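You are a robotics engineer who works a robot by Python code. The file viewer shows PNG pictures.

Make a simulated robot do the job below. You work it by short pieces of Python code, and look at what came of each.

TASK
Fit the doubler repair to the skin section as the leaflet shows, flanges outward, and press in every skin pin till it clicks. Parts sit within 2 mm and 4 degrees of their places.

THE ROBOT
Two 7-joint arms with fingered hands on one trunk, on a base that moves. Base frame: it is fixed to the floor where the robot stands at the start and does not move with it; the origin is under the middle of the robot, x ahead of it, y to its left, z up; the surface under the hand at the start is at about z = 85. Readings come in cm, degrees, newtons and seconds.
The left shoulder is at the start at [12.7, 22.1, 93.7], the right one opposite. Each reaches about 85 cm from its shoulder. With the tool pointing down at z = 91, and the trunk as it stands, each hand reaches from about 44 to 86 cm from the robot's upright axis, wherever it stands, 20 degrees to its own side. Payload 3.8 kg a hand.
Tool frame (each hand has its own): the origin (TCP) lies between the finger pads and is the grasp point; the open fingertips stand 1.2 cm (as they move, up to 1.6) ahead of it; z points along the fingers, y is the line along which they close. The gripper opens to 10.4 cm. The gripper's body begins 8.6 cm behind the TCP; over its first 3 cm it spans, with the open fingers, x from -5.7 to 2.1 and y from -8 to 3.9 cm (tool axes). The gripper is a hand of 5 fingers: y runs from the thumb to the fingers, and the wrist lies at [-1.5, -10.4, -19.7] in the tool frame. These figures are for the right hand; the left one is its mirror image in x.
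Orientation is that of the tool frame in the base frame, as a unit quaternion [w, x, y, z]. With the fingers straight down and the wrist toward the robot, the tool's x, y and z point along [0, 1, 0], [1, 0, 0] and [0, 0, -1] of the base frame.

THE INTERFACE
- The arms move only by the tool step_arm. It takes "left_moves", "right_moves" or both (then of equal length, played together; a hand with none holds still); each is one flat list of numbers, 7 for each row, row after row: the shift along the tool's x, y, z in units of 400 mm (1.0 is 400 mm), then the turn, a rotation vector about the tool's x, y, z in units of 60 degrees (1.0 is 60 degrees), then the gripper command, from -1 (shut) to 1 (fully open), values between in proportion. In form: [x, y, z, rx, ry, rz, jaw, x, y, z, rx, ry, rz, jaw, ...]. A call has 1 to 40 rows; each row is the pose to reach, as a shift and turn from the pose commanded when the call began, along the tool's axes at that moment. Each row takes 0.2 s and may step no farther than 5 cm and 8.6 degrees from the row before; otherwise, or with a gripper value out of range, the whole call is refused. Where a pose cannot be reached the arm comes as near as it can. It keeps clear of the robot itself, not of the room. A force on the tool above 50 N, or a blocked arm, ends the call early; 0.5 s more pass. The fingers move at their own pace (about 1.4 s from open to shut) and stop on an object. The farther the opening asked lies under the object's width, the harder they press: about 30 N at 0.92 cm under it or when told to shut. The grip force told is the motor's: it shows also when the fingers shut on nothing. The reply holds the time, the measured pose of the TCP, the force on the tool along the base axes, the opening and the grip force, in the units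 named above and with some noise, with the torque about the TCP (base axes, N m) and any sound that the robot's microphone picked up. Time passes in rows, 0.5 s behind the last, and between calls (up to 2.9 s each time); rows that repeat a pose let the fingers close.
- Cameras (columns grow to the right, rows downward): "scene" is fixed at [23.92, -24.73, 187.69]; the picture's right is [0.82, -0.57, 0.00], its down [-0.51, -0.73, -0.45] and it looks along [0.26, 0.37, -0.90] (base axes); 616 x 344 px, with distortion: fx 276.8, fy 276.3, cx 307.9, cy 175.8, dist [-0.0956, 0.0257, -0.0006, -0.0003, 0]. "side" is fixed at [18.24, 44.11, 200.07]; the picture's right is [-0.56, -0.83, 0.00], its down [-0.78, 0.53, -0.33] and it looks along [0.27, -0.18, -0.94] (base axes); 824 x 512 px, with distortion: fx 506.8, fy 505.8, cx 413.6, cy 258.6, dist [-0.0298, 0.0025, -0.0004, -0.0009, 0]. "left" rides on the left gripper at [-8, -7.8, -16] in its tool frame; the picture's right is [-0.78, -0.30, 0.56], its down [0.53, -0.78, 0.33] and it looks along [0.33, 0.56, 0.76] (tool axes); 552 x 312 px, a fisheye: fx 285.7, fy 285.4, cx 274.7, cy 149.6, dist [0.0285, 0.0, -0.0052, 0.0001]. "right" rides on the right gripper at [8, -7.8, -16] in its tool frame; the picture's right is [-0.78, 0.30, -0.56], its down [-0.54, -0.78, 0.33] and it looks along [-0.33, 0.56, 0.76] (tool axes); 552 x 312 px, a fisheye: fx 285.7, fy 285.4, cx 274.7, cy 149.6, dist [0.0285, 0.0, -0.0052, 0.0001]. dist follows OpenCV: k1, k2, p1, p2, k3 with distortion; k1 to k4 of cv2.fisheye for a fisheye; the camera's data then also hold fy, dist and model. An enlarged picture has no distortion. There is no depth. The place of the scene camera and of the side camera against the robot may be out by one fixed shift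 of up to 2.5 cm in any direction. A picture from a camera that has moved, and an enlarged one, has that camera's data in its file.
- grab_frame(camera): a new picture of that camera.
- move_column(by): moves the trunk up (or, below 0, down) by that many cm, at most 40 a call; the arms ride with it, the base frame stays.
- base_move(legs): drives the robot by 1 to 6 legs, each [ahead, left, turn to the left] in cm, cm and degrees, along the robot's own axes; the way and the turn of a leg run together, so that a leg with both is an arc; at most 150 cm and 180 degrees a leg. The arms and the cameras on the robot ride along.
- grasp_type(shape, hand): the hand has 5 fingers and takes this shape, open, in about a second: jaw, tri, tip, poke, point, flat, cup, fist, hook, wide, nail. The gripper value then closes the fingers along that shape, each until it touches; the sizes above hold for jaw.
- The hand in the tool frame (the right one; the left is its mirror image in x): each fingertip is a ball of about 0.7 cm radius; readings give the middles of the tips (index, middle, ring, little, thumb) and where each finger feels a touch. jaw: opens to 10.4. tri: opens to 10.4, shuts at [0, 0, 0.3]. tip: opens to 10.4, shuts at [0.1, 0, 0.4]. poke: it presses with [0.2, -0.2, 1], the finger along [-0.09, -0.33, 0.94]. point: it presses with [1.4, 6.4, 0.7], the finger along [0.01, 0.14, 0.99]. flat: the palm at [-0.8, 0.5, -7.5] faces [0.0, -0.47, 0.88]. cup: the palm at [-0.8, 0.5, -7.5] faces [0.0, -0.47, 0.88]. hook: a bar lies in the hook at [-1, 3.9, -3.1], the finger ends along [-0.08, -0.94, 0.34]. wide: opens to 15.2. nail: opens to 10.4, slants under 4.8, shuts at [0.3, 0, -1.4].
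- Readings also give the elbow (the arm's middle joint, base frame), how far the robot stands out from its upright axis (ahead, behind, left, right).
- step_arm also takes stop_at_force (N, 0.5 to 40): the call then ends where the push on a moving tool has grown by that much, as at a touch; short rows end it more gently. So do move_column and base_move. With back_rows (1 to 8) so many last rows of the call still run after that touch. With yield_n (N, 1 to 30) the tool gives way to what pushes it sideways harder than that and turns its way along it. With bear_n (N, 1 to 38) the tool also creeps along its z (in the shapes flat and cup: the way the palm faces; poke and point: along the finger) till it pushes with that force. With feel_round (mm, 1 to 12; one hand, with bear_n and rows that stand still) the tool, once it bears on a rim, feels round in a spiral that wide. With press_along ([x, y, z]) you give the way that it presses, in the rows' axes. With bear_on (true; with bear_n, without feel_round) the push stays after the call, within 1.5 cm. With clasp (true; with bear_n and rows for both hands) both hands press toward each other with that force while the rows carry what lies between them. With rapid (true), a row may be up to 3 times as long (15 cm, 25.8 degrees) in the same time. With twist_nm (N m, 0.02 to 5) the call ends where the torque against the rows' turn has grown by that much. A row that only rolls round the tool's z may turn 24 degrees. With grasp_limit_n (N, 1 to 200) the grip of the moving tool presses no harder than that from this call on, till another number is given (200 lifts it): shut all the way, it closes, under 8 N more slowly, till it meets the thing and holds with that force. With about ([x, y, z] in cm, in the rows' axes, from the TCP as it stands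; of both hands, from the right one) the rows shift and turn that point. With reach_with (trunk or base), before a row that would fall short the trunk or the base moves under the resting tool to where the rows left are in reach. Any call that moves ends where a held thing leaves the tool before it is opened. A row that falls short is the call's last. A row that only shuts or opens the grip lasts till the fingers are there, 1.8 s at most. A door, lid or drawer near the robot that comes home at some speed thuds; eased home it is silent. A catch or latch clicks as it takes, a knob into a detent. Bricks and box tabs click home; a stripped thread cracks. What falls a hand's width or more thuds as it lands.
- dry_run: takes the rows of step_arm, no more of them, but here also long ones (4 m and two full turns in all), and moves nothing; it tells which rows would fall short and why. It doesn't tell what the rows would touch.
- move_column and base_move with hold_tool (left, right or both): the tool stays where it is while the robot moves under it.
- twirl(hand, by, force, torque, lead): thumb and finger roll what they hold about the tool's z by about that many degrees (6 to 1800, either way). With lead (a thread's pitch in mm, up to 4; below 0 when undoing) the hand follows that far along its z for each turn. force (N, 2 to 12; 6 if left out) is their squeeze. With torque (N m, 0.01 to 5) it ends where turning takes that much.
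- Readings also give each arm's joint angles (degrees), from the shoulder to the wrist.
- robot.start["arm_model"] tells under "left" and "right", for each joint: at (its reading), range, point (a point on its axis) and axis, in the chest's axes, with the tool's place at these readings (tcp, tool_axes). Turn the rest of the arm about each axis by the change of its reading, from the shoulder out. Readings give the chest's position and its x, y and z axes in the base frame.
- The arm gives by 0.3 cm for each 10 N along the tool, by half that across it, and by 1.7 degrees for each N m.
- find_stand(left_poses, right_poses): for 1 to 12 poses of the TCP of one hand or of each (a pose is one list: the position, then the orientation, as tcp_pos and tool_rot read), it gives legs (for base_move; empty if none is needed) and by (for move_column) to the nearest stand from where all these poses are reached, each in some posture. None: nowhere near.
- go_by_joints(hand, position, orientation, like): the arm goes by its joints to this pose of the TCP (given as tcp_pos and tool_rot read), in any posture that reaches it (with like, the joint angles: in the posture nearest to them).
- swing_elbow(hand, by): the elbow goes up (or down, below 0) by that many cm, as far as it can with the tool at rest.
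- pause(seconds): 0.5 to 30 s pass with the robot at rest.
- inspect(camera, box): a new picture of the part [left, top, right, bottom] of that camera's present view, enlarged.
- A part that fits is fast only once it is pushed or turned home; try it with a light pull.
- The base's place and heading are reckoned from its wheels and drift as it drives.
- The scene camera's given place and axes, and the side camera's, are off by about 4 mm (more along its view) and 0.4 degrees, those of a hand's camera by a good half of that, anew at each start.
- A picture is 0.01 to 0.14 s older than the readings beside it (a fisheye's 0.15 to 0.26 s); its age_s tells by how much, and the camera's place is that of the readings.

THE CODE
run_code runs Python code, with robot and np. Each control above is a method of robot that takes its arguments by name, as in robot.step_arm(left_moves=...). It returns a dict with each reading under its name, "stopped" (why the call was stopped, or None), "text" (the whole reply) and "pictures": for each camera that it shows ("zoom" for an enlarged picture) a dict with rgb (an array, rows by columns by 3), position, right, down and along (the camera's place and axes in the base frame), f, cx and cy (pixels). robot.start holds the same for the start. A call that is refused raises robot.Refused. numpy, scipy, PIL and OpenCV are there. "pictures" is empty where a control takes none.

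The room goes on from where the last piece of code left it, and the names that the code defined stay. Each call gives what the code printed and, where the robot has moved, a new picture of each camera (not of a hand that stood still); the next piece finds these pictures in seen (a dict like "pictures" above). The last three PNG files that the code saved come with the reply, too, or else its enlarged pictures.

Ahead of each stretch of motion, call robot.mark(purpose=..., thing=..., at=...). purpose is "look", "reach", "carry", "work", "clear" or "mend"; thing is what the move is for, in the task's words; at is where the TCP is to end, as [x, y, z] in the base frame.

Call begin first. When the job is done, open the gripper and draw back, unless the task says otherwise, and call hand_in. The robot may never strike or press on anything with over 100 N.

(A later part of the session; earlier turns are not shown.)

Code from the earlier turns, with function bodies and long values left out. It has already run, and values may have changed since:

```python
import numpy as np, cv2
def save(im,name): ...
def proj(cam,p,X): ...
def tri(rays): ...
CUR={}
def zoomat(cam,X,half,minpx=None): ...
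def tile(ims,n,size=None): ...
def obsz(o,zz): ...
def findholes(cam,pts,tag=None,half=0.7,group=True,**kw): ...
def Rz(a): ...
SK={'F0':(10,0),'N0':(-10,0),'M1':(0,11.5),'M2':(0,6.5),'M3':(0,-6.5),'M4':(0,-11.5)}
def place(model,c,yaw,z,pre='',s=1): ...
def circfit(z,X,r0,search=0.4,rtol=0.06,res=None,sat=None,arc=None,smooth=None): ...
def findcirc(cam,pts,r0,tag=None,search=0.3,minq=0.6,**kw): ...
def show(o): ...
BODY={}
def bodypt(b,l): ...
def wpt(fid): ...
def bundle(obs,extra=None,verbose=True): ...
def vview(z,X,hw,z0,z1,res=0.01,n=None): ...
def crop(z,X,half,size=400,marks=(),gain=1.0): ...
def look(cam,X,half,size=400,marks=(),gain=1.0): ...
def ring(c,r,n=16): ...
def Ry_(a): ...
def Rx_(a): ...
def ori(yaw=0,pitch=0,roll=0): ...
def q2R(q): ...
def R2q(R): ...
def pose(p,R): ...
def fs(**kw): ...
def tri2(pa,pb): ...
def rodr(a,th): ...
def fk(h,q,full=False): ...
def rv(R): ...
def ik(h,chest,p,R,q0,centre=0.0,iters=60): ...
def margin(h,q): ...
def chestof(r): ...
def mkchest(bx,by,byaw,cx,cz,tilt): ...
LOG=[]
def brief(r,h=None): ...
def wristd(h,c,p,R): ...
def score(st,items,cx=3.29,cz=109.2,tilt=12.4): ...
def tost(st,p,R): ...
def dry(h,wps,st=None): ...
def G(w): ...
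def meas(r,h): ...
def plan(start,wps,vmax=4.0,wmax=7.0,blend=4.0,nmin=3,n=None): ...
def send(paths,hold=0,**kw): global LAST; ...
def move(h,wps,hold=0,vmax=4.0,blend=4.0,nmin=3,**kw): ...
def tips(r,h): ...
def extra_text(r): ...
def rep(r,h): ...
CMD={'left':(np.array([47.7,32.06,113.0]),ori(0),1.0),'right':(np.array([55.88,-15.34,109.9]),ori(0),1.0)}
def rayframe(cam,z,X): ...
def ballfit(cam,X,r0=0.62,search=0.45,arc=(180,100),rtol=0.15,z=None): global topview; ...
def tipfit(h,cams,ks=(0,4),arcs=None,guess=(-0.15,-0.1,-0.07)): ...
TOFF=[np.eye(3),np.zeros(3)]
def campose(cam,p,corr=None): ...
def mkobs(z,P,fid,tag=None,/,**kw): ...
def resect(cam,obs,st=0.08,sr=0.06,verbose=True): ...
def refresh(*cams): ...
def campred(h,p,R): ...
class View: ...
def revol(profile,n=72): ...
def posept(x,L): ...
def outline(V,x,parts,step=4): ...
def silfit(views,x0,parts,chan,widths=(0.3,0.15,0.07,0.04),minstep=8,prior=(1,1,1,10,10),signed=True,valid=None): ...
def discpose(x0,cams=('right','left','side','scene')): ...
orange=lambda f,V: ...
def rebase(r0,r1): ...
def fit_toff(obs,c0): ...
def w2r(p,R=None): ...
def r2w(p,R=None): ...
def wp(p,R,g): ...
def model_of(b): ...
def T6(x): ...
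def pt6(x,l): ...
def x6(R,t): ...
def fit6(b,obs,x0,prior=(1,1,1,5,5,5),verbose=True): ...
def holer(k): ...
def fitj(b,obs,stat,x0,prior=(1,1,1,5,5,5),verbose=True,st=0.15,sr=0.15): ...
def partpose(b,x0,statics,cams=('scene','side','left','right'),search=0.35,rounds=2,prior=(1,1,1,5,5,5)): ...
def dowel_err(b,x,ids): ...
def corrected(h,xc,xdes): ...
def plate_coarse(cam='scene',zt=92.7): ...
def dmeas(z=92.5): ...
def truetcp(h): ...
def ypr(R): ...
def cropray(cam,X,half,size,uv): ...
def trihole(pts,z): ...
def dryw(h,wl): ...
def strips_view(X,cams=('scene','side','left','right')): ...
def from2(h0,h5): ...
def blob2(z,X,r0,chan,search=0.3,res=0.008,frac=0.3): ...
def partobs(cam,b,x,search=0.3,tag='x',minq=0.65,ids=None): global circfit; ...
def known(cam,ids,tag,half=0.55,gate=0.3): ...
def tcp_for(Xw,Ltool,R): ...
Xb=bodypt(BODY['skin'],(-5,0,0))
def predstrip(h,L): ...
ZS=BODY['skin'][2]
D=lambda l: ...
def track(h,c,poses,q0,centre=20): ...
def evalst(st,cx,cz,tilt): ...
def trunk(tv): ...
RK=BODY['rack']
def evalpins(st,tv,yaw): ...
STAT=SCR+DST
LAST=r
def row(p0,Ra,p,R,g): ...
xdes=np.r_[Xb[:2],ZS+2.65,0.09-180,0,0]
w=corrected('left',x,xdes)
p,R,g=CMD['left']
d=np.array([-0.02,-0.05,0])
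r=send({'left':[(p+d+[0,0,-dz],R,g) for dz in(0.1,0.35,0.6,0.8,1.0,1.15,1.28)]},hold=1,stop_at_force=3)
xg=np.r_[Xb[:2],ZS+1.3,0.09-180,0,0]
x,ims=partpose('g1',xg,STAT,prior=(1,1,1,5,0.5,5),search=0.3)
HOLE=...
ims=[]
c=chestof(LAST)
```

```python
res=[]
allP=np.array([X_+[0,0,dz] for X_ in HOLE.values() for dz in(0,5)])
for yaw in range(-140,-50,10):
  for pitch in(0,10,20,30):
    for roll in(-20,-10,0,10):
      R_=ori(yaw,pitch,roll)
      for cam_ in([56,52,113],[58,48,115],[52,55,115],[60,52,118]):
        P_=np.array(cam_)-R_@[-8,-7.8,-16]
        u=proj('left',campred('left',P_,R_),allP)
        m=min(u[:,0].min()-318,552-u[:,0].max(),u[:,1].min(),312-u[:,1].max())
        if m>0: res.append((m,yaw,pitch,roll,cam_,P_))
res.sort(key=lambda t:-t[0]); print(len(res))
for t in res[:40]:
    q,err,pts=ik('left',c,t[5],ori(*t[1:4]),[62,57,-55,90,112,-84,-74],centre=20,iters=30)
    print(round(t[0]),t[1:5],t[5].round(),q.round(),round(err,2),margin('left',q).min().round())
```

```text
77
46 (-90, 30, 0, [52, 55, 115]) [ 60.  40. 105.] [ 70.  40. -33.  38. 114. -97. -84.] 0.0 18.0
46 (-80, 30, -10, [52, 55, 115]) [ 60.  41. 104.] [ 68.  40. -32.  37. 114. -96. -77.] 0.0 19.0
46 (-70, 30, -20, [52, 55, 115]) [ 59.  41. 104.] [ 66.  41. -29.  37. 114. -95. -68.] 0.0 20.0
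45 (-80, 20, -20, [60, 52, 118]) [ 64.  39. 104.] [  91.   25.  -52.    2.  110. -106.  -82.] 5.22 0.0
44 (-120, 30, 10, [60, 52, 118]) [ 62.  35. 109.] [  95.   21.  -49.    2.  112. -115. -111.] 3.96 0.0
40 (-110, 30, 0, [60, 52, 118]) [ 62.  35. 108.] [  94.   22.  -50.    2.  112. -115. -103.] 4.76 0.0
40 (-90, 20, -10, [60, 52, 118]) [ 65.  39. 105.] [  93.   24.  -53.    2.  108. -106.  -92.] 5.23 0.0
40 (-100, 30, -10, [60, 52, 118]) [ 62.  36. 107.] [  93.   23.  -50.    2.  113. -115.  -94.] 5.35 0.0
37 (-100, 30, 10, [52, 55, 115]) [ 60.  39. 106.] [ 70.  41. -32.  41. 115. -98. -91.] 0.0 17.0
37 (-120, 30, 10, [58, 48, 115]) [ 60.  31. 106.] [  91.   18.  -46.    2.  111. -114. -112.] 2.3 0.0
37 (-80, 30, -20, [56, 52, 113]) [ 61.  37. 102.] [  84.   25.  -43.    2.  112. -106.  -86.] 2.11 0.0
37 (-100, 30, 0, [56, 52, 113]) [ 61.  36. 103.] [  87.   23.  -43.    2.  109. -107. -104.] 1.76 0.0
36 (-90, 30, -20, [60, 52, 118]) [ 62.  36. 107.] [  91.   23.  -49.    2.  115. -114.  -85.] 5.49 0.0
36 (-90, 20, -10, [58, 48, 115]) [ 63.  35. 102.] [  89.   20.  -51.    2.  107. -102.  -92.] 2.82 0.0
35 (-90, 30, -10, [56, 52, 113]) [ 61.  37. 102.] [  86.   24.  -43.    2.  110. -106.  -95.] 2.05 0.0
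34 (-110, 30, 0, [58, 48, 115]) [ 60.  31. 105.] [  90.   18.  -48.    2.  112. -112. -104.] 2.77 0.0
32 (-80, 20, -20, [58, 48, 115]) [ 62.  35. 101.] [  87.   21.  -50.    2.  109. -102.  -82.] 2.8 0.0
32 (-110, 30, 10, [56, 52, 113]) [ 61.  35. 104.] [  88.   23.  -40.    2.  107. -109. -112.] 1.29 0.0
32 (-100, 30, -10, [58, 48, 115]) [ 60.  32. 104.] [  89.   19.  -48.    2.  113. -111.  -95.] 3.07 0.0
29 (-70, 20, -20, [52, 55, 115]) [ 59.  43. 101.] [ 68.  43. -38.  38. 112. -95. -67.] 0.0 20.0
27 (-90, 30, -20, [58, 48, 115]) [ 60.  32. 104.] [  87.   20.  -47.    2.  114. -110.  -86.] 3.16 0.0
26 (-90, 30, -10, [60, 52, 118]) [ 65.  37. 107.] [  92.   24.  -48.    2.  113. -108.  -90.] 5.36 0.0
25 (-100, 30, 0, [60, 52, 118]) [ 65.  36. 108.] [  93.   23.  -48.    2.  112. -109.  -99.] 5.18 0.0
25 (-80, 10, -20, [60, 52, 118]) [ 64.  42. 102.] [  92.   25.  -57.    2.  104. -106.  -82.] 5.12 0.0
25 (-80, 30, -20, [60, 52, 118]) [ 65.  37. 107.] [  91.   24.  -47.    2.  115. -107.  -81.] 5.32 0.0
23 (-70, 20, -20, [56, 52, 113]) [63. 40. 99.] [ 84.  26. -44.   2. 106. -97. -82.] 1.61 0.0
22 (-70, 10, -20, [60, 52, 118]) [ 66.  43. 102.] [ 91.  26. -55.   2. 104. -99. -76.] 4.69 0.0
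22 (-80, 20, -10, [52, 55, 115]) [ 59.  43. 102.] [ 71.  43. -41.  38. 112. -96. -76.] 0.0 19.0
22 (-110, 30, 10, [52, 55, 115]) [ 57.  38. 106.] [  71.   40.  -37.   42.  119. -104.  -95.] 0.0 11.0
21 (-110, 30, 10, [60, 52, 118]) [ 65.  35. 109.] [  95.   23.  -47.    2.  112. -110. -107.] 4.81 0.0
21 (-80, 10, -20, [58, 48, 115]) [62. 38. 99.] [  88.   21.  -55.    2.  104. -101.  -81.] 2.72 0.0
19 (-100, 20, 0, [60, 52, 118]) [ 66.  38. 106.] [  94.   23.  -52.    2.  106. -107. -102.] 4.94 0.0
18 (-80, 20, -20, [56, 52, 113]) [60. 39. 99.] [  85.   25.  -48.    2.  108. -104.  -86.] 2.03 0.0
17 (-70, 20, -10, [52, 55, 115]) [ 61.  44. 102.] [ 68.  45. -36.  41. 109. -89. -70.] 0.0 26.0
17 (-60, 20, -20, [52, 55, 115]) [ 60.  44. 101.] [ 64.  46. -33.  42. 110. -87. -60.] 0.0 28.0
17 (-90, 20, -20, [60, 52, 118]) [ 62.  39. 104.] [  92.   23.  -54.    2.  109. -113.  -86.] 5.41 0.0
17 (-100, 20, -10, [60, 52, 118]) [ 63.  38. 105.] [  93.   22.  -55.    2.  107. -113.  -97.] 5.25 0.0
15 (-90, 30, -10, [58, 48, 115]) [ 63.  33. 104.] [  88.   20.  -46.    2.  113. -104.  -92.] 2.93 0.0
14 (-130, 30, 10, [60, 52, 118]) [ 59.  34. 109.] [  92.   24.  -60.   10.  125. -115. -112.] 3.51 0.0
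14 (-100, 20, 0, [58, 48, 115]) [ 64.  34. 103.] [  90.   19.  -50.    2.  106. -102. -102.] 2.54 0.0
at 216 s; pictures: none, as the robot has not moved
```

```python
Rpark=ori(-85,28,-5); Ppark=np.array([52,61,115.])-Rpark@[-8,-7.8,-16]; print(Ppark)
u=proj('left',campred('left',Ppark,Rpark),allP); print(u.min(0),u.max(0))
p,R,g=CMD['left']; g=G(4.8)
lift=[(p+[0,0,0.03],R,g)]*2+[(p+[0,0,dz],R,g) for dz in(0.4,1.2,2.4)]
wl=[(p+[0.3,0.4,5.5],R,g),(np.array([46,30,101.]),ori(-145,10,-2),g),(np.array([55,41,104.]),ori(-105,21,-4),g),wp(Ppark,Rpark,g)]
pl=plan(lift[-1],wl,vmax=4.0,wmax=7.5); print(len(pl),dryw('left',lift+pl)[0])
```

```text
[ 59.831  46.932 103.973]
[350.149  42.912] [471.234 140.91 ]
16 left hand would fall short: row 21 (row 21: the arm is stretched; short by 0.5 cm and 1.0 degrees; the last pose is in reach with the trunk moved by -5.0 cm; with reach_with the robot looks for a place from which the rows are in reach)
at 216 s; pictures: scene, side
```

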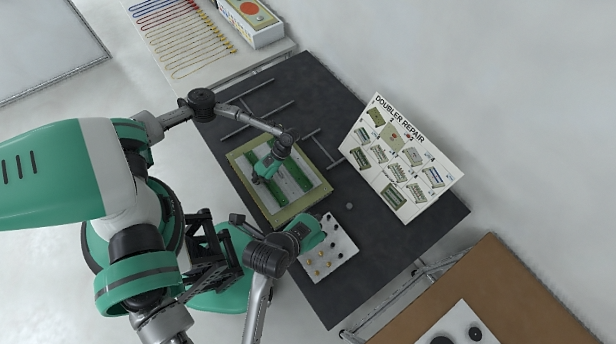

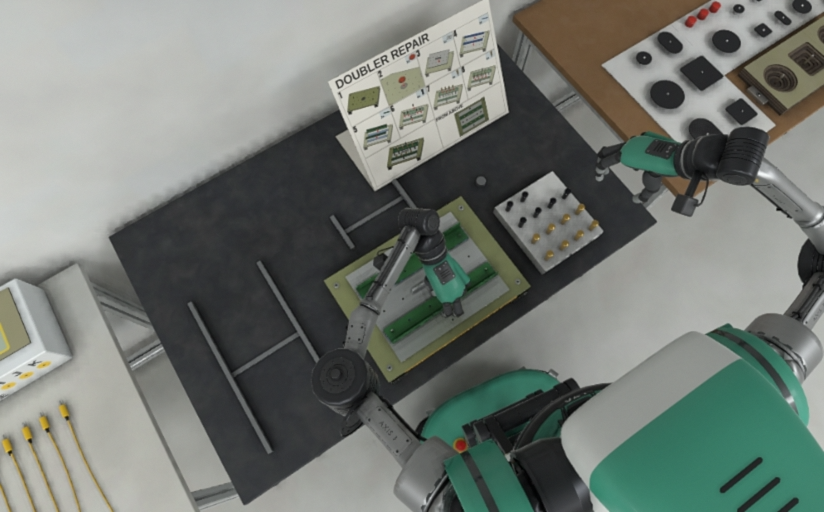

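```python
Ppark=np.array([49.5,59,114.])-Rpark@[-8,-7.8,-16]; print(Ppark)
u=proj('left',campred('left',Ppark,Rpark),allP); print(u.min(0),u.max(0))
wl=[(p+[0.3,0.4,5.5],R,g),(np.array([45,30,100.5]),ori(-145,10,-2),g),(np.array([53,39.5,102.5]),ori(-105,21,-4),g),wp(Ppark,Rpark,g)]
pl=plan(lift[-1],wl,vmax=4.0,wmax=7.5); t_=dryw('left',lift+pl)[0]; print(t_)
if t_.startswith('every'):
    robot.mark(purpose='clear',thing='second green angle',at=[float(v) for v in w2r(Ppark)])
    r=send({'left':lift+pl},hold=2); rep(r,'left')
    refresh()
    xg=np.r_[Xb[:2],ZS+1.0,0.09-180,0,0]
    x,ims=partpose('g1',xg,STAT,prior=(1,1,1,5,0.5,5),search=0.3)
    dowel_err('g1',x,{'g1_0':'B5','g1_5':'B0'})
    ims=[look(c,D(l)+[0,0,1.2],3,400) for l in('B5','B0') for c in('left','right','scene')]
    save(tile(ims,3),'a.png')
```

```text
[ 57.331  44.932 102.973]
[334.524  47.504] [463.031 153.761]
every row is in reach
t=221.6 stop=None 
 left p=[57.32, 44.96, 103.04] ypr=[-85.5  28.1  -4.8] F=[0.2, 0.0, -0.1] T=[0.02, 0.04, 0.03] w=4.81 gf=0.1 q=[ 77.  55. -68.  45. 143. -90. -87.] el=[ 26.  60. 117.]
  tips [[-0.81, 3.13, 0.35], [0.77, 3.07, 0.38], [2.52, -0.67, -5.49], [3.58, -0.9, -6.14], [0.05, -3.22, 0.25]] cmd-meas [-0.21 -0.08 -0.07] chest [-3.72, 20.08, 121.92]
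  >> left_mean force: [0.56, -0.03, -0.31] | right_mean force: [0.11, -0.16, 0.15] | left joints allow a turn about the tool's z of: [10.0, -220.0]
pose g1 [  38.871   22.443   90.943 -179.955   -0.       0.041] sd [0.004 0.004 0.008 0.033 0.5   0.058]
    scene g1_1:0.001 g1_2:0.005 g1_3:0.012 g1_4:0.013 
    side g1_1:0.013 g1_2:0.010 g1_3:0.010 g1_4:0.002 
    left g1_1:0.007 g1_2:0.007 g1_3:0.009 g1_4:0.006 scFR:0.005 scFL:0.003 scNR:0.003 d_F0:0.004 d_N0:0.011 d_M1:0.005 d_M2:0.006 ('| view', array([-0.05,  0.2 ,  0.06]), array([-0.04,  0.05,  0.11]))
    right g1_1:0.005 g1_2:0.011 g1_3:0.009 g1_4:0.004 scFR:0.007 scNR:0.012 d_N0:0.024 d_M3:0.013 d_M4:0.009 ('| view', array([ 0.01,  0.32, -0.11]), array([ 0.07, -0.09,  0.04]))
   g1_0 hole-dowel [ 0.   -0.03  1.  ]
   g1_5 hole-dowel [ 0.02 -0.03  0.98]
at 222 s; pictures: scene, left, side, a.png
```

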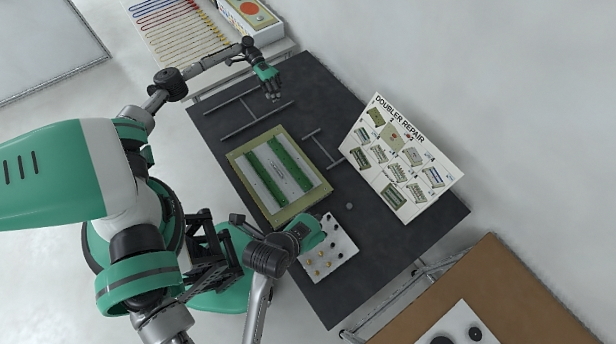

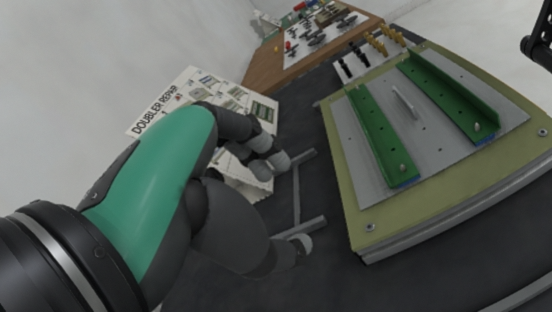

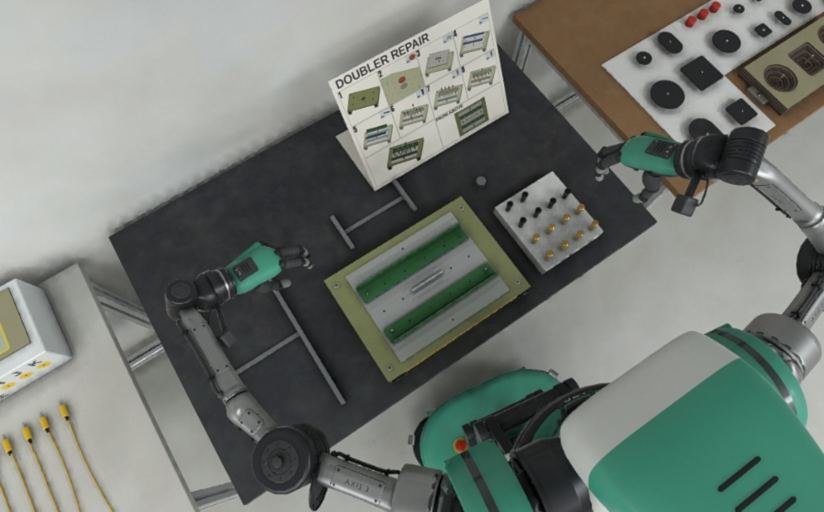

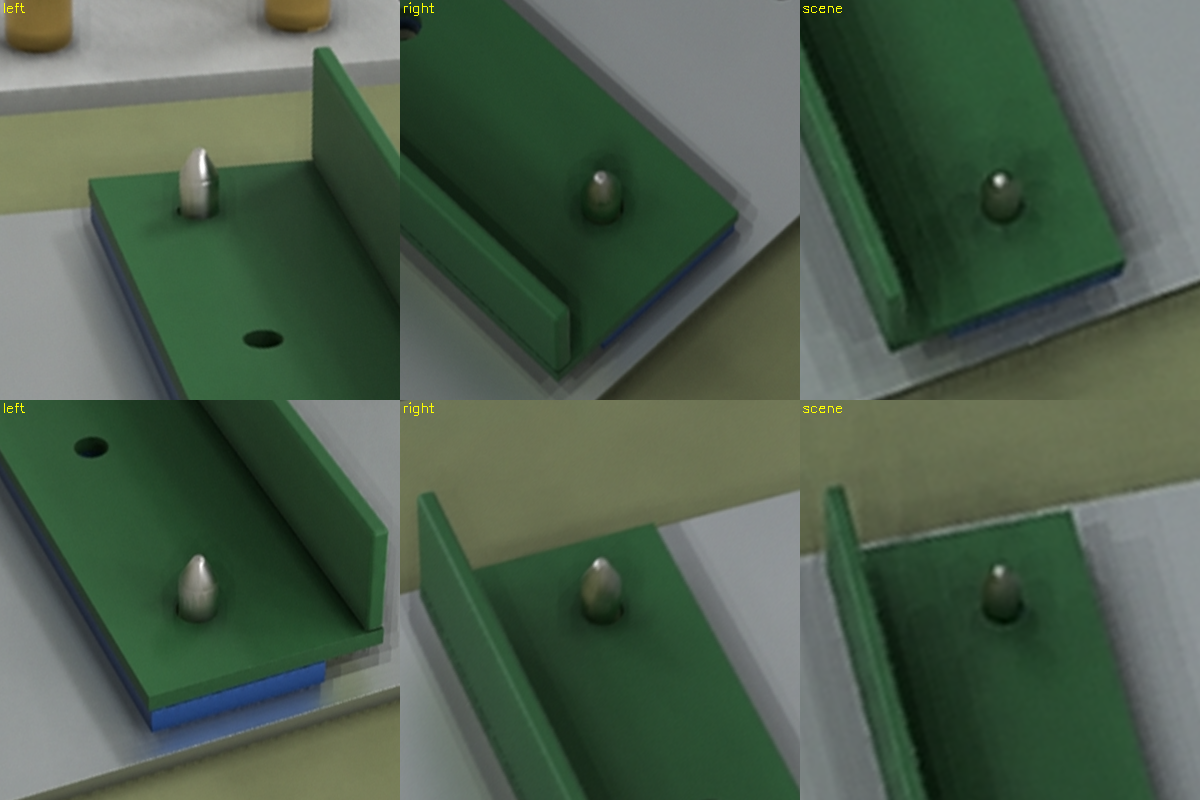

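```python
BODY['g1']=x[:4].copy()
xa,_=partpose('g2',np.r_[BODY['g2'],0,0],STAT,prior=(1,1,1,5,0.5,5),search=0.2); BODY['g2']=xa[:4].copy()
def leafview(cam,y0,y1,s0,s1,res=0.02):
    # plane of the leaflet: bottom x=72,z=85 ; top x=86.7,z=111.7
    a=np.array([72,0,85.]); e=np.array([14.7,0,26.7]); L=np.linalg.norm(e); e/=L
    X_=a+e*(s0+s1)/2+[0,(y0+y1)/2,0]; z=zoomat(cam,X_,[abs(s1-s0)/2*e[0],abs(y1-y0)/2,abs(s1-s0)/2*e[2]])
    S_,Y_=np.meshgrid(np.arange(s1,s0,-res),np.arange(y1,y0,-res),indexing='ij')
    P=a+S_.reshape(-1,1)*e+np.c_[0*Y_.ravel(),Y_.ravel(),0*Y_.ravel()]
    uv=proj(cam,z,P).astype(np.float32).reshape(S_.shape+(2,)); return cv2.remap(z['rgb'],uv[...,0],uv[...,1],cv2.INTER_CUBIC)
save(tile([leafview('side',y0,y0+11.5,9,20) for y0 in(-2.5,-13,-23.5)],3),'a.png')
save(tile([leafview('side',-23.5,-2,0,10.5),leafview('side',-2.5,19,0,10.5)],1),'b.png')
save(tile([look('left',RK[:3]+[0,0,-1.5],10,800),look('right',RK[:3]+[0,0,-1.5],11,800)],2),'c.png')
```

```text
pose g2 [48.842 22.504 90.952  0.034 -0.     0.013] sd [0.004 0.005 0.008 0.035 0.5   0.059]
    scene g2_1:0.006 g2_2:0.019 g2_3:0.032 g2_4:0.020 
    side g2_1:0.006 g2_2:0.007 g2_3:0.013 g2_4:0.004 
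    left g2_1:0.008 g2_2:0.004 g2_3:0.008 g2_4:0.009 scFR:0.009 scFL:0.008 scNR:0.007 d_F0:0.001 d_N0:0.003 d_M1:0.006 d_M2:0.002 ('| view', array([-0.03,  0.19,  0.05]), array([-0.04,  0.08,  0.1 ]))
    right g2_1:0.003 g2_2:0.012 g2_3:0.010 g2_4:0.010 scFR:0.003 scNR:0.019 d_N0:0.019 d_M3:0.022 d_M4:0.025 ('| view', array([-0.02,  0.24, -0.17]), array([ 0.17, -0.15,  0.06]))
at 222 s; pictures: a.png, b.png, c.png
```

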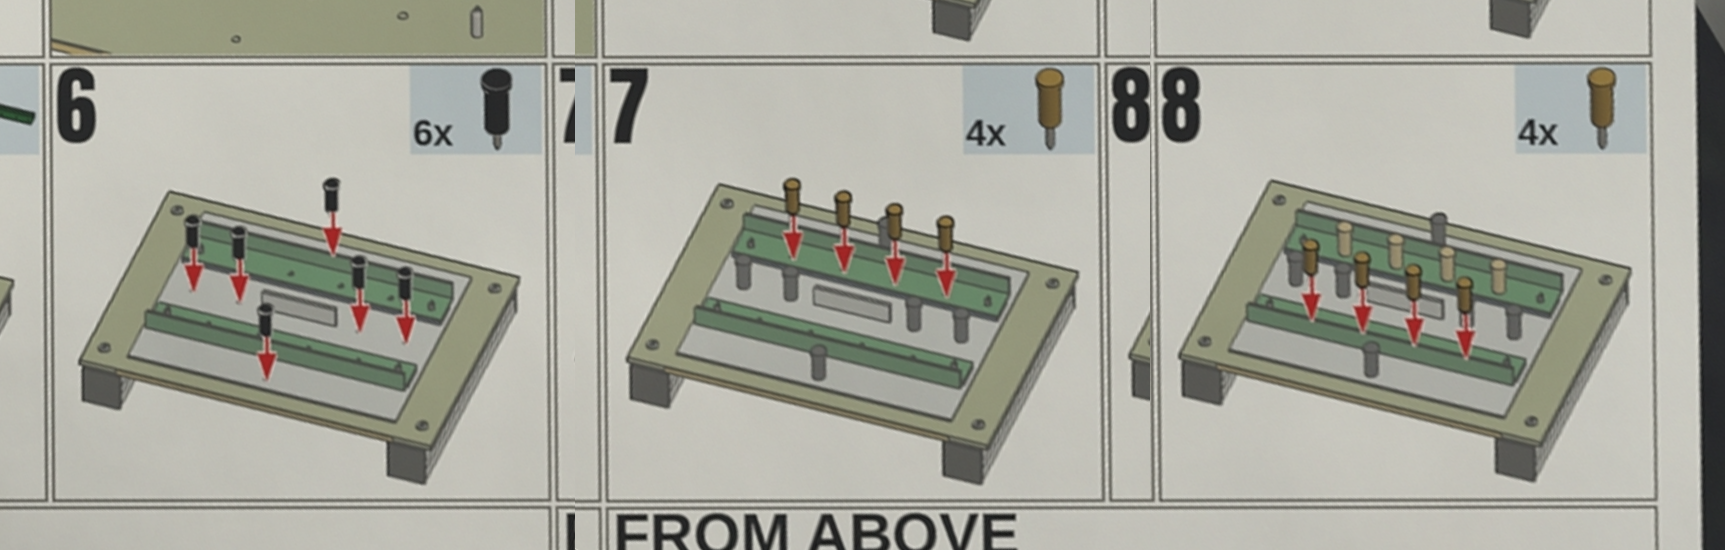

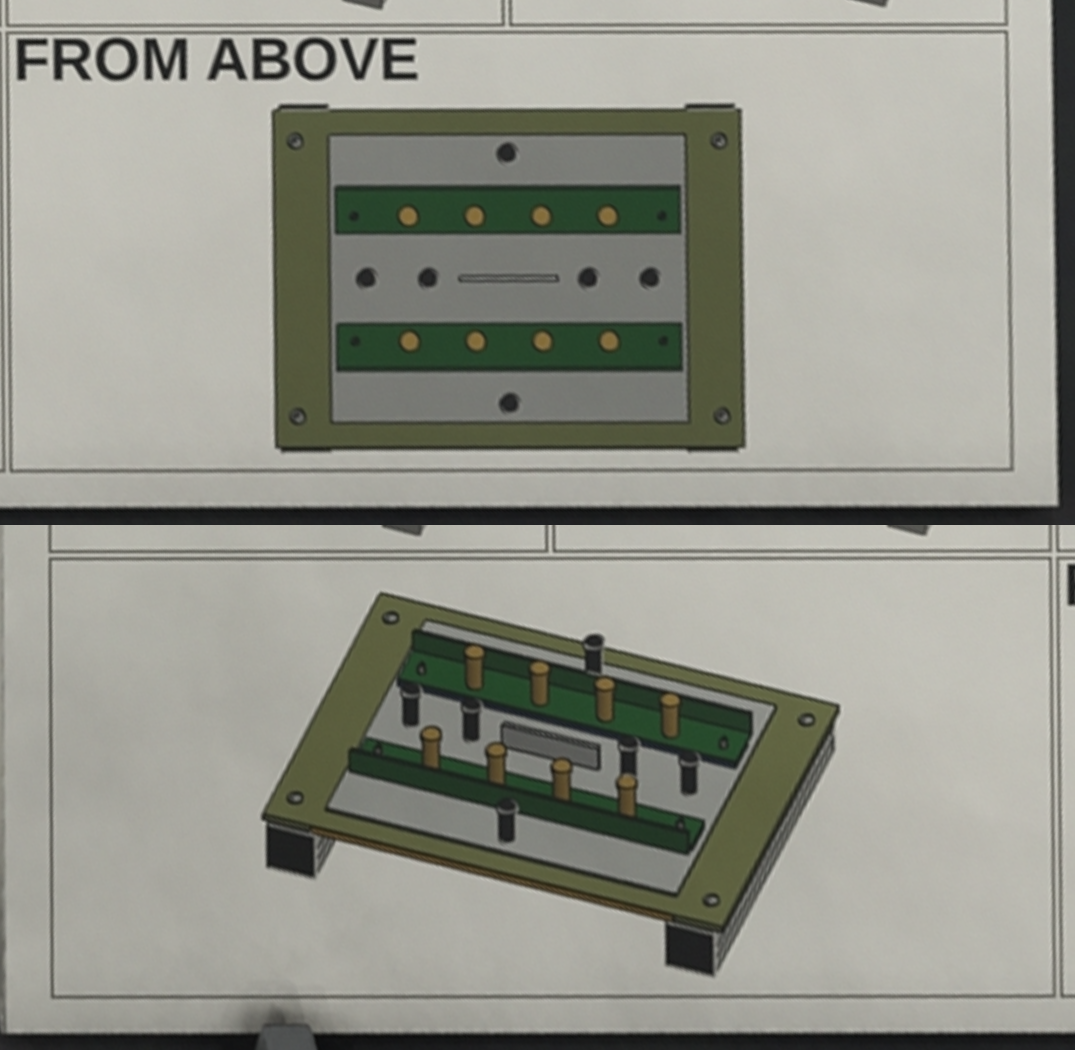

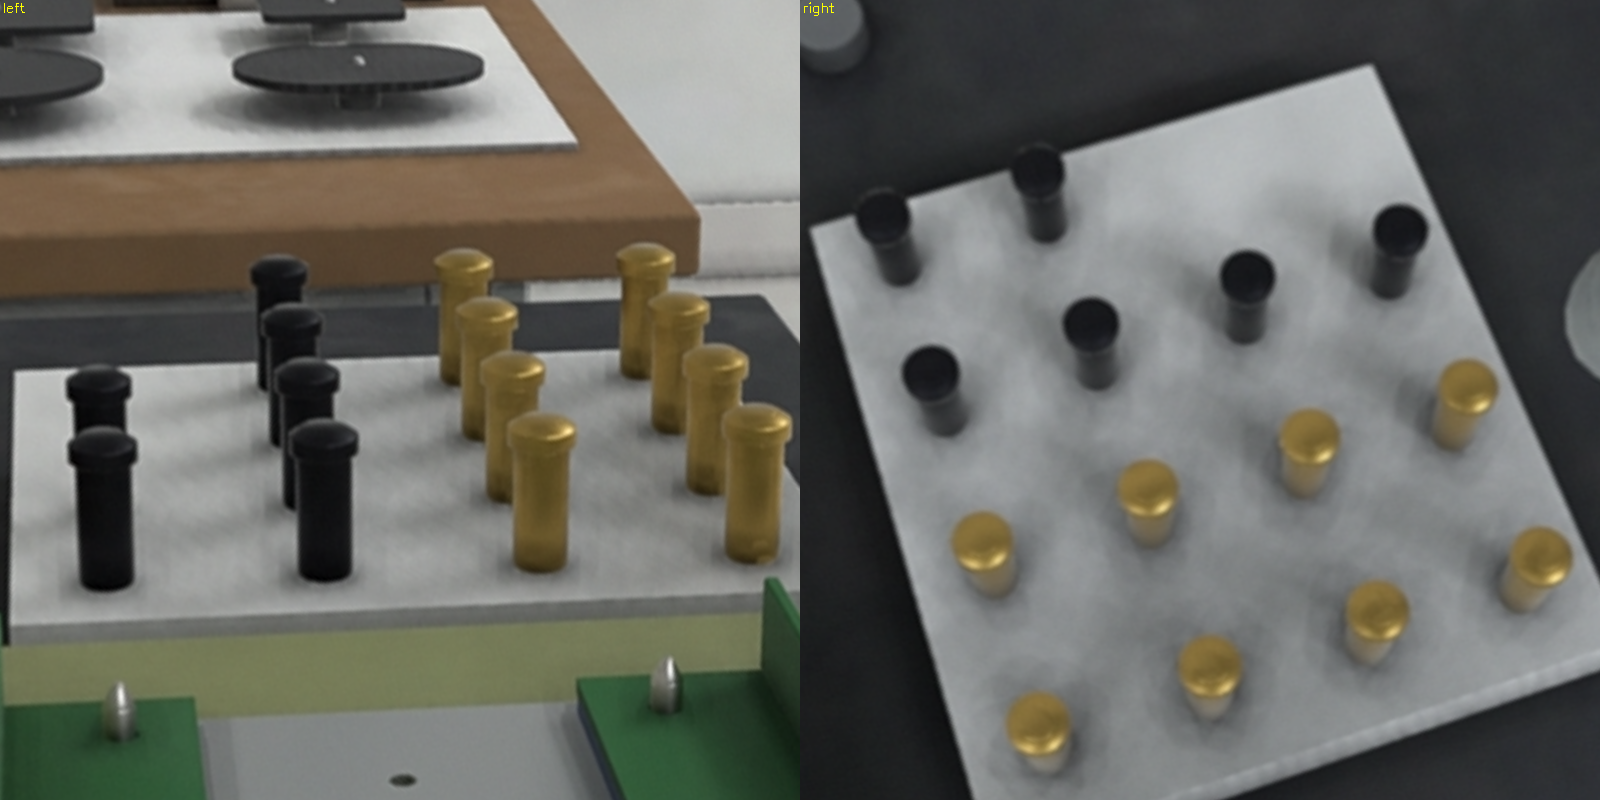

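```python
refresh()
obs=[]
for c_ in('left','right'):
    o,i=known(c_,STAT,'x',half=0.9,gate=0.6); obs+=o
fit_toff(obs,np.array([45,20,0.])); print(TOFF)
PIN={f'p{i}{j}':bodypt(RK,(7.5-5*i,6.75-4.5*j,0))*[1,1,0]+[0,0,88.0] for i in range(4) for j in range(4) if not(i==0 and j>1)}
print({k:v.round(2).tolist() for k,v in PIN.items()})
for r_ in LOG:
    if r_['left_shape']=='tri' and r_['left_gripper_width']<2.8: print(r_['left_gripper_width'],r_['left_fingertips'],r_['left_gripper_force'])
c=chestof(LAST); q0=np.array(LAST['right_joint angles'])
for k,v in PIN.items():
    print(k,[ (y,int(margin('right',ik('right',c,w2r(v+[0,0,3]),ori(y),q0,centre=20,iters=40)[0]).min())) for y in(-15,0,15)])
for k,v in HOLE.items():
    print(k,[ (y,int(margin('right',ik('right',c,w2r(v+[0,0,3]),ori(y),q0,centre=20,iters=40)[0]).min())) for y in(0,15,30,45)])
```

```text
toff [0.381 0.291 0.341] views [[-0.002 -0.113  0.036]
 [-0.091 -0.046  0.033]] rms 0.45798475525897636
[array([[ 1.   , -0.006,  0.   ],
       [ 0.006,  1.   ,  0.   ],
       [ 0.   ,  0.   ,  1.   ]]), array([0.501, 0.024, 0.   ])]
{'p00': [48.9, -4.52, 88.0], 'p01': [48.91, -9.02, 88.0], 'p10': [43.9, -4.53, 88.0], 'p11': [43.91, -9.03, 88.0], 'p12': [43.92, -13.53, 88.0], 'p13': [43.93, -18.03, 88.0], 'p20': [38.9, -4.54, 88.0], 'p21': [38.91, -9.04, 88.0], 'p22': [38.92, -13.54, 88.0], 'p23': [38.93, -18.04, 88.0], 'p30': [33.9, -4.55, 88.0], 'p31': [33.91, -9.05, 88.0], 'p32': [33.92, -13.55, 88.0], 'p33': [33.93, -18.05, 88.0]}
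2.58 [[-0.91, 2.03, 0.36], [0.99, 1.99, 0.39], [2.5, -0.73, -5.48], [3.58, -0.8, -6.09], [0.07, -2.07, 0.23]] 0.1
0.07 [[-0.78, 0.74, 0.38], [0.91, 0.74, 0.32], [2.53, -0.64, -6.24], [3.61, -0.77, -6.95], [0.01, -0.47, 0.23]] 29.9
0.06 [[-0.78, 0.74, 0.38], [0.82, 0.72, 0.25], [2.49, -0.44, -6.59], [3.7, -0.51, -7.04], [0.01, -0.47, 0.23]] 29.8
0.04 [[-0.93, 0.7, 0.37], [0.92, 0.54, 0.23], [2.49, -0.44, -6.59], [3.7, -0.51, -7.04], [-0.24, -0.6, 0.32]] 30.2
0.06 [[-1.14, 0.68, 0.33], [0.85, 0.58, 0.31], [2.49, -0.44, -6.59], [3.7, -0.51, -7.04], [-0.19, -0.59, 0.22]] 30.0
0.12 [[-0.79, 0.72, 0.18], [0.85, 0.58, 0.31], [2.49, -0.44, -6.59], [3.7, -0.51, -7.04], [-0.04, -0.66, 0.23]] 29.7
0.1 [[-0.75, 0.66, 0.23], [0.78, 0.75, 0.3], [2.49, -0.44, -6.59], [3.7, -0.51, -7.04], [0.39, -0.63, 0.24]] 30.1
0.12 [[-0.8, 0.69, 0.29], [0.92, 0.48, 0.27], [2.49, -0.44, -6.59], [3.7, -0.51, -7.04], [-0.06, -0.59, 0.14]] 30.0
0.06 [[-0.86, 0.68, 0.41], [0.77, 0.52, 0.14], [2.49, -0.44, -6.59], [3.7, -0.51, -7.04], [-0.06, -0.59, 0.14]] 30.1
0.07 [[-0.79, 0.86, 0.49], [0.77, 0.52, 0.14], [2.49, -0.44, -6.59], [3.7, -0.51, -7.04], [-0.06, -0.59, 0.14]] 29.8
0.12 [[-0.79, 0.86, 0.49], [0.98, 0.57, 0.3], [2.49, -0.44, -6.59], [3.7, -0.51, -7.04], [0.0, -0.56, 0.16]] 29.9
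0.12 [[-0.79, 0.86, 0.49], [0.98, 0.57, 0.3], [2.49, -0.44, -6.59], [3.7, -0.51, -7.04], [0.07, -0.64, 0.19]] 30.2
0.01 [[-1.28, 0.47, 0.24], [0.88, 0.41, 0.28], [2.49, -0.44, -6.59], [3.7, -0.51, -7.04], [0.26, -0.41, 0.04]] 29.7
2.67 [[-0.92, 1.98, 0.4], [0.9, 1.95, 0.35], [2.44, -0.66, -5.54], [3.52, -0.86, -6.32], [0.03, -2.14, 0.28]] 0.1
1.83 [[-0.94, 1.51, 0.49], [0.93, 2.01, 0.39], [2.47, -0.65, -5.46], [3.55, -0.78, -6.22], [-0.07, -2.03, 0.38]] 4.2
1.38 [[-0.76, 0.94, 0.25], [0.92, 1.17, 0.19], [2.49, -0.61, -6.48], [3.57, -0.69, -6.89], [-0.09, -0.71, 0.17]] 7.2
2.33 [[-0.9, 1.63, 0.37], [0.95, 1.29, 0.18], [2.47, -0.48, -6.43], [3.62, -0.61, -6.99], [-0.17, -2.12, 0.31]] 7.4
2.53 [[-0.94, 1.56, 0.4], [0.79, 1.71, 0.25], [2.5, -0.38, -6.57], [3.73, -0.55, -7.08], [-0.03, -2.34, 0.19]] 8.0
2.49 [[-0.9, 1.66, 0.4], [0.79, 1.71, 0.25], [2.5, -0.38, -6.57], [3.73, -0.55, -7.08], [-0.04, -2.42, 0.32]] 8.1
p00 [(-15, 28), (0, 33), (15, 26)]
p01 [(-15, 29), (0, 37), (15, 17)]
p10 [(-15, 24), (0, 28), (15, 30)]
p11 [(-15, 25), (0, 30), (15, 21)]
p12 [(-15, 27), (0, 33), (15, 11)]
p13 [(-15, 31), (0, 26), (15, 0)]
p20 [(-15, 17), (0, 18), (15, 20)]
p21 [(-15, 18), (0, 20), (15, 23)]
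p22 [(-15, 21), (0, 23), (15, 13)]
p23 [(-15, 24), (0, 27), (15, 1)]
p30 [(-15, 7), (0, 8), (15, 10)]
p31 [(-15, 8), (0, 10), (15, 13)]
p32 [(-15, 11), (0, 13), (15, 15)]
p33 [(-15, 15), (0, 18), (15, 3)]
F0 [(0, 25), (15, 29), (30, 29), (45, 0)]
N0 [(0, 24), (15, 22), (30, 21), (45, 23)]
M1 [(0, 10), (15, 15), (30, 19), (45, 21)]
M2 [(0, 19), (15, 25), (30, 29), (45, 30)]
M3 [(0, 32), (15, 33), (30, 36), (45, 19)]
M4 [(0, 30), (15, 31), (30, 33), (45, 10)]
A1 [(0, 14), (15, 19), (30, 22), (45, 19)]
B1 [(0, 17), (15, 23), (30, 28), (45, 31)]
A2 [(0, 24), (15, 29), (30, 32), (45, 17)]
B2 [(0, 27), (15, 34), (30, 34), (45, 36)]
A3 [(0, 34), (15, 39), (30, 38), (45, 12)]
B3 [(0, 29), (15, 27), (30, 28), (45, 30)]
A4 [(0, 36), (15, 39), (30, 32), (45, 4)]
B4 [(0, 23), (15, 22), (30, 24), (45, 25)]
at 222 s; pictures: 3448_zoom.png, 3449_zoom.png, 3450_zoom.png
```

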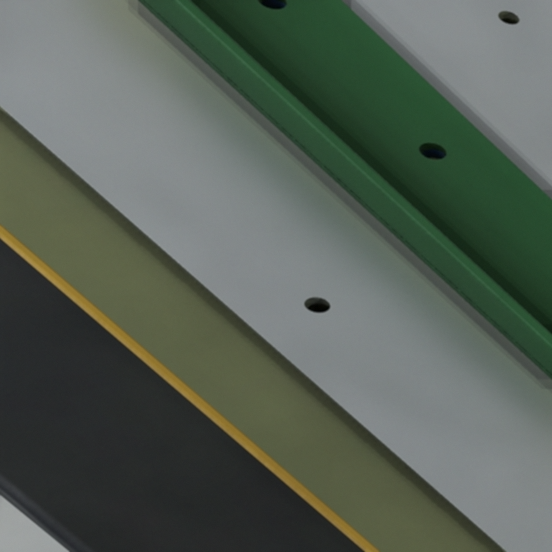

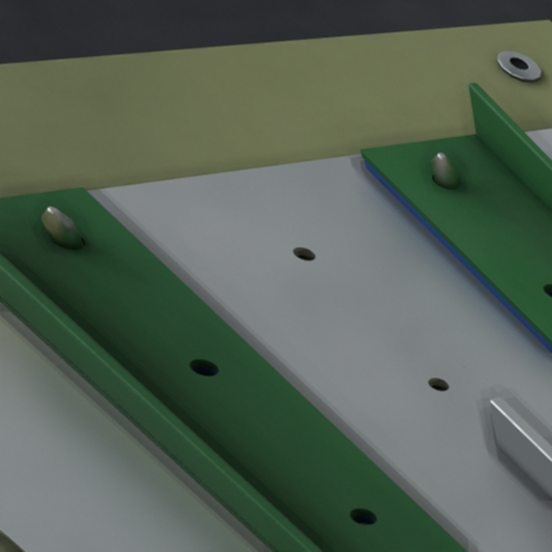

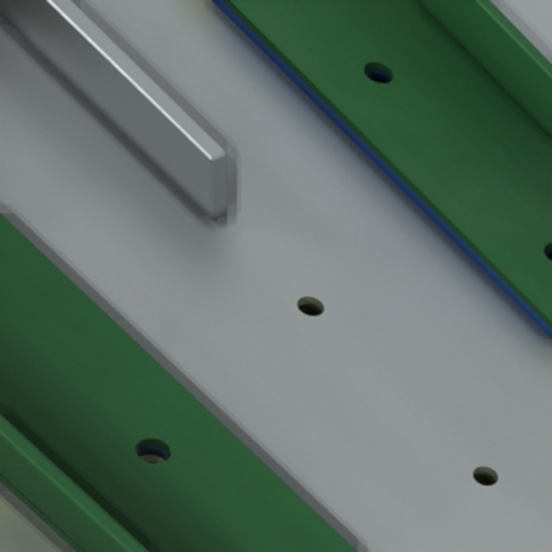

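```python
PY=0.17; GZ=2.86
def pingrasp(k,yaw=0):
    R_=ori(yaw); return PIN[k]+[0,0,GZ]-R_@[0,PY,0],R_
pg,Rg=pingrasp('p00'); g=G(2.7)
wl=[wp(pg+[-4,-1.5,13],ori(4),G(4)),wp(pg+[-0.2,0,5],Rg,g),wp(pg+[0,0,2.3],Rg,g)]
pl=plan(CMD['right'],wl,vmax=3.8); t_=dryw('right',pl+[wp(pg,Rg,g)])[0]; print(t_)
if t_.startswith('every'):
    robot.mark(purpose='reach',thing='black skin pin',at=[float(v) for v in w2r(pg)])
    r=send({'right':pl},hold=2); rep(r,'right')
    refresh()
    o,i=known('right',STAT,'x',half=0.9,gate=0.6); print([q['id'] for q in o]); resect('right',o,st=0.2,sr=0.1)
    pt,Rt=truetcp('right'); print('true',pt,ypr(Rt),'diff',pt-r2w(CMD['right'][0]))
    o,i=known('left',STAT,'x',half=0.9,gate=0.6); resect('left',o,st=0.2,sr=0.1)
    save(tile([look(c_,PIN['p00']+[0,0,3.5],3.5,500) for c_ in('right','left','scene','side')],2),'a.png')
```

```text
every row is in reach
t=224.3 stop=None 
 right p=[48.18, -4.99, 93.12] ypr=[-0.3 -0.4  0.2] F=[0.0, 0.5, -1.1] T=[-0.01, 0.02, 0.0] w=2.7 gf=0.1 q=[  59.   48.  -61.  105. -136.   69. -137.] el=[ 11. -25. 110.]
  tips [[0.91, 2.06, 0.35], [-0.9, 2.08, 0.37], [-2.56, -0.67, -5.51], [-3.59, -0.74, -6.13], [-0.02, -2.1, 0.37]] cmd-meas [0.02 0.15 0.04] chest [-3.72, 20.09, 121.92]
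  >> left_mean force: [0.34, -0.15, -0.04] | right_mean force: [0.0, -0.26, -0.06] | right joints allow a turn about the tool's z of: [160.0, -20.0]
['scFR', 'd_M4']
resect right 2 dt(world) [-0.19   0.091 -0.087] dr [0.003 0.014 0.025] res med 0.001 max 0.001
true [48.331 -4.717 92.987] [-0.055 -0.55   0.157] diff [-0.402 -0.193 -0.173]
resect left 8 dt(world) [-0.055 -0.19   0.037] dr [ 0.021 -0.012 -0.009] res med 0.005 max 0.015
at 224 s; pictures: scene, right, side, a.png
```

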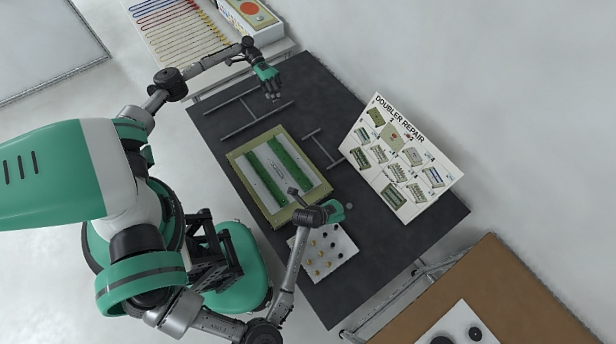

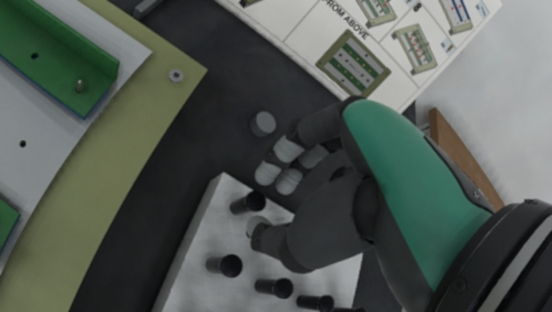

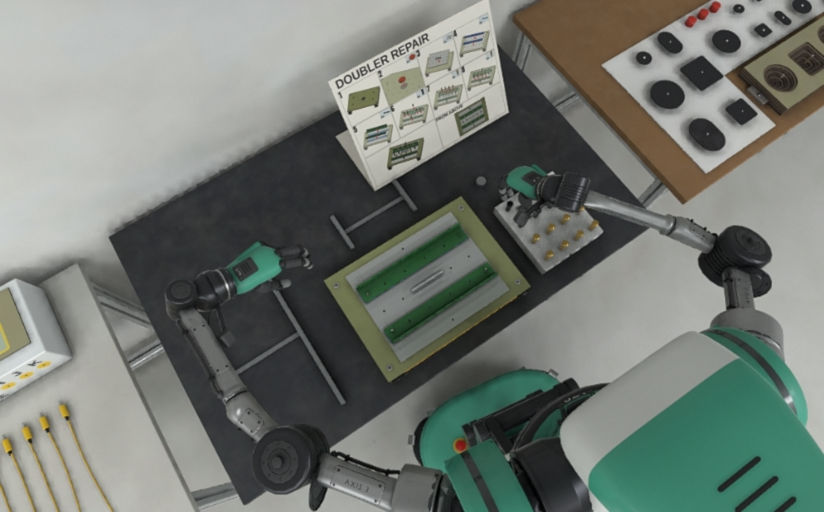

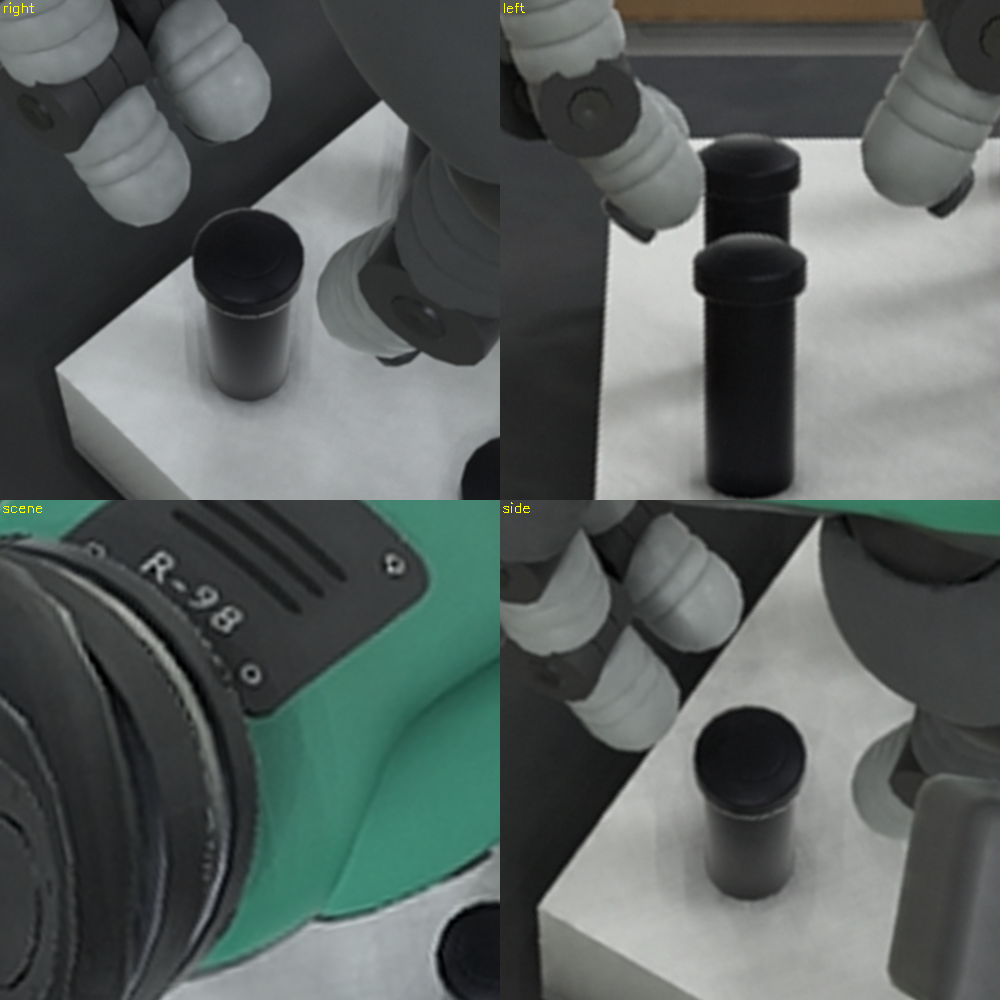

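```python
Xc=PIN['p00']+[0,0,3.5]
guess={'index':{'right':(138,172),'left':(153,178),'side':(128,200)},'middle':{'right':(220,92),'side':(190,100)},'thumb':{'right':(375,300),'left':(418,152),'side':(408,282)}}
ims=[]; TP={}
for k,d in guess.items():
    X_,e=tri([cropray(c_,Xc,3.5,500,uv) for c_,uv in d.items()]); print(k,X_,np.round(e,2))
    rs=[]
    for c_ in d:
        arc={'index':{'right':(160,80),'left':(140,60),'side':(160,70)},'middle':{'right':(150,80),'side':(150,80)},'thumb':{'right':(240,50),'left':(230,60),'side':(240,60)}}[k][c_]
        b,im=ballfit(c_,X_,r0=0.68 if k!='thumb' else 0.76,search=0.2,rtol=0.05,arc=arc); ims.append(im)
        if b: rs.append(b[0]); print('    ',c_,round(b[1],3),round(b[2],2))
    if len(rs)>1: X_,e=tri(rs); TP[k]=X_; print('  ->',X_,np.round(e,2),'in true tool',Rt.T@(X_-pt))
save(tile(ims,4,250),'a.png')
```

```text
index [50.275 -3.706 92.834] [0.06 0.04 0.09]
     right 0.664 0.82
     left 0.667 0.63
     side 0.683 0.63
  -> [50.222 -3.7   92.812] [0.05 0.08 0.12] in true tool [1.018 1.892 0.16 ]
middle [50.563 -5.575 92.611] [0. 0.]
     right 0.661 0.8
     side 0.701 0.55
  -> [50.464 -5.523 92.708] [0. 0.] in true tool [-0.805  2.136  0.256]
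thumb [46.524 -4.576 92.909] [0.13 0.04 0.15]
     right 0.747 0.46
     left 0.834 0.62
  -> [46.564 -4.512 92.763] [0.03 0.03] in true tool [ 0.203 -1.766  0.241]
at 224 s; pictures: a.png
```

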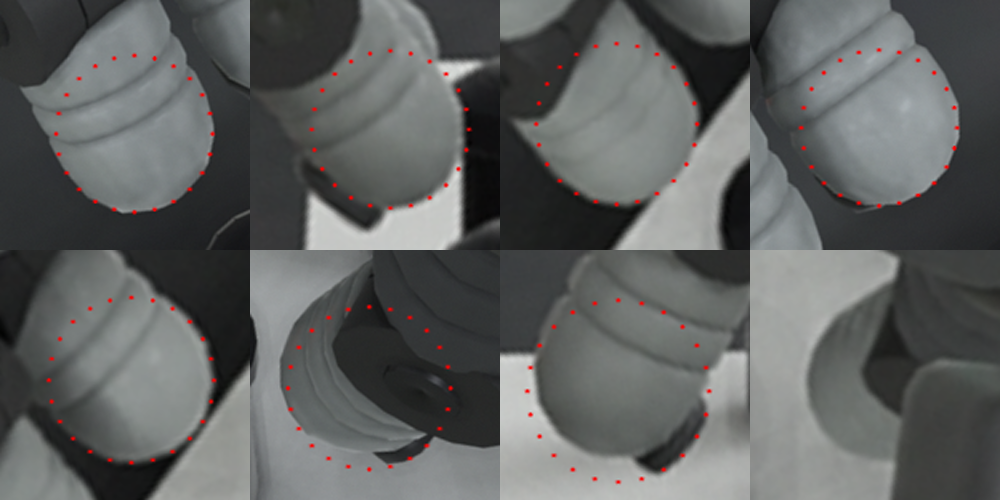

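```python
p,R,g=CMD['right']; pd=p+[0.29,0.06,-2.3]
r=move('right',[(np.r_[pd[:2],p[2]-0.5],R,g),(pd,R,g)],vmax=1.0,blend=0.4); rep(r,'right')
r=send({'right':[(pd,R,-1.0)]*5},grasp_limit_n=7.9); rep(r,'right')
refresh()
o,i=known('right',STAT,'x',half=0.9,gate=0.6); resect('right',o,st=0.2,sr=0.1)
pt,Rt=truetcp('right'); print('true',pt,ypr(Rt),'diff',pt-r2w(CMD['right'][0]))
o,i=known('left',STAT,'x',half=0.9,gate=0.6); resect('left',o,st=0.2,sr=0.1)
save(tile([look(c_,PIN['p00']+[0,0,2.2],3,500) for c_ in('right','left','side')],3),'a.png')
```

```text
t=225.7 stop=None 
 right p=[48.63, -4.8, 90.91] ypr=[-0.3 -0.4  0.2] F=[-0.2, 0.0, 0.2] T=[-0.02, 0.03, -0.03] w=2.65 gf=0.0 q=[  57.   46.  -62.  102. -138.   66. -137.] el=[ 11. -25. 110.]
  tips [[0.91, 2.06, 0.35], [-0.91, 1.99, 0.42], [-2.56, -0.67, -5.51], [-3.59, -0.74, -6.13], [-0.02, -2.1, 0.37]] cmd-meas [-0.14  0.02 -0.05] chest [-3.71, 20.09, 121.92]
  >> right joints allow a turn about the tool's z of: [150.0, -20.0]
t=228.1 stop=None 
 right p=[48.63, -4.83, 90.92] ypr=[-0.3 -0.4  0.2] F=[-0.7, 0.7, -0.6] T=[0.01, 0.0, -0.04] w=0.46 gf=5.6 q=[  57.   46.  -62.  102. -138.   66. -137.] el=[ 11. -25. 110.]
  tips [[0.9, 0.86, 0.37], [-0.89, 0.78, 0.45], [-2.55, -0.59, -6.39], [-3.62, -0.53, -6.92], [-0.01, -1.13, 0.27]] cmd-meas [-0.14  0.05 -0.06] chest [-3.71, 20.08, 121.92]
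  >> left_mean force: [0.14, 0.05, -0.08] | right_mean force: [0.22, -0.11, -0.01] | right_touch: [[0.49, 0.63, 0.25], [-0.49, 0.46, 0.42], -, -, [0.07, -0.55, 0.22]] | right joints allow a turn about the tool's z of: [150.0, -20.0]
resect right 2 dt(world) [-0.203 -0.015  0.007] dr [-0.005  0.006  0.022] res med 0.001 max 0.002
true [48.797 -4.599 90.719] [-0.034 -0.489  0.154] diff [-0.226 -0.137 -0.141]
resect left 7 dt(world) [-0.042 -0.168  0.026] dr [ 0.009 -0.008 -0.009] res med 0.005 max 0.011
at 228 s; pictures: scene, right, side, a.png
```

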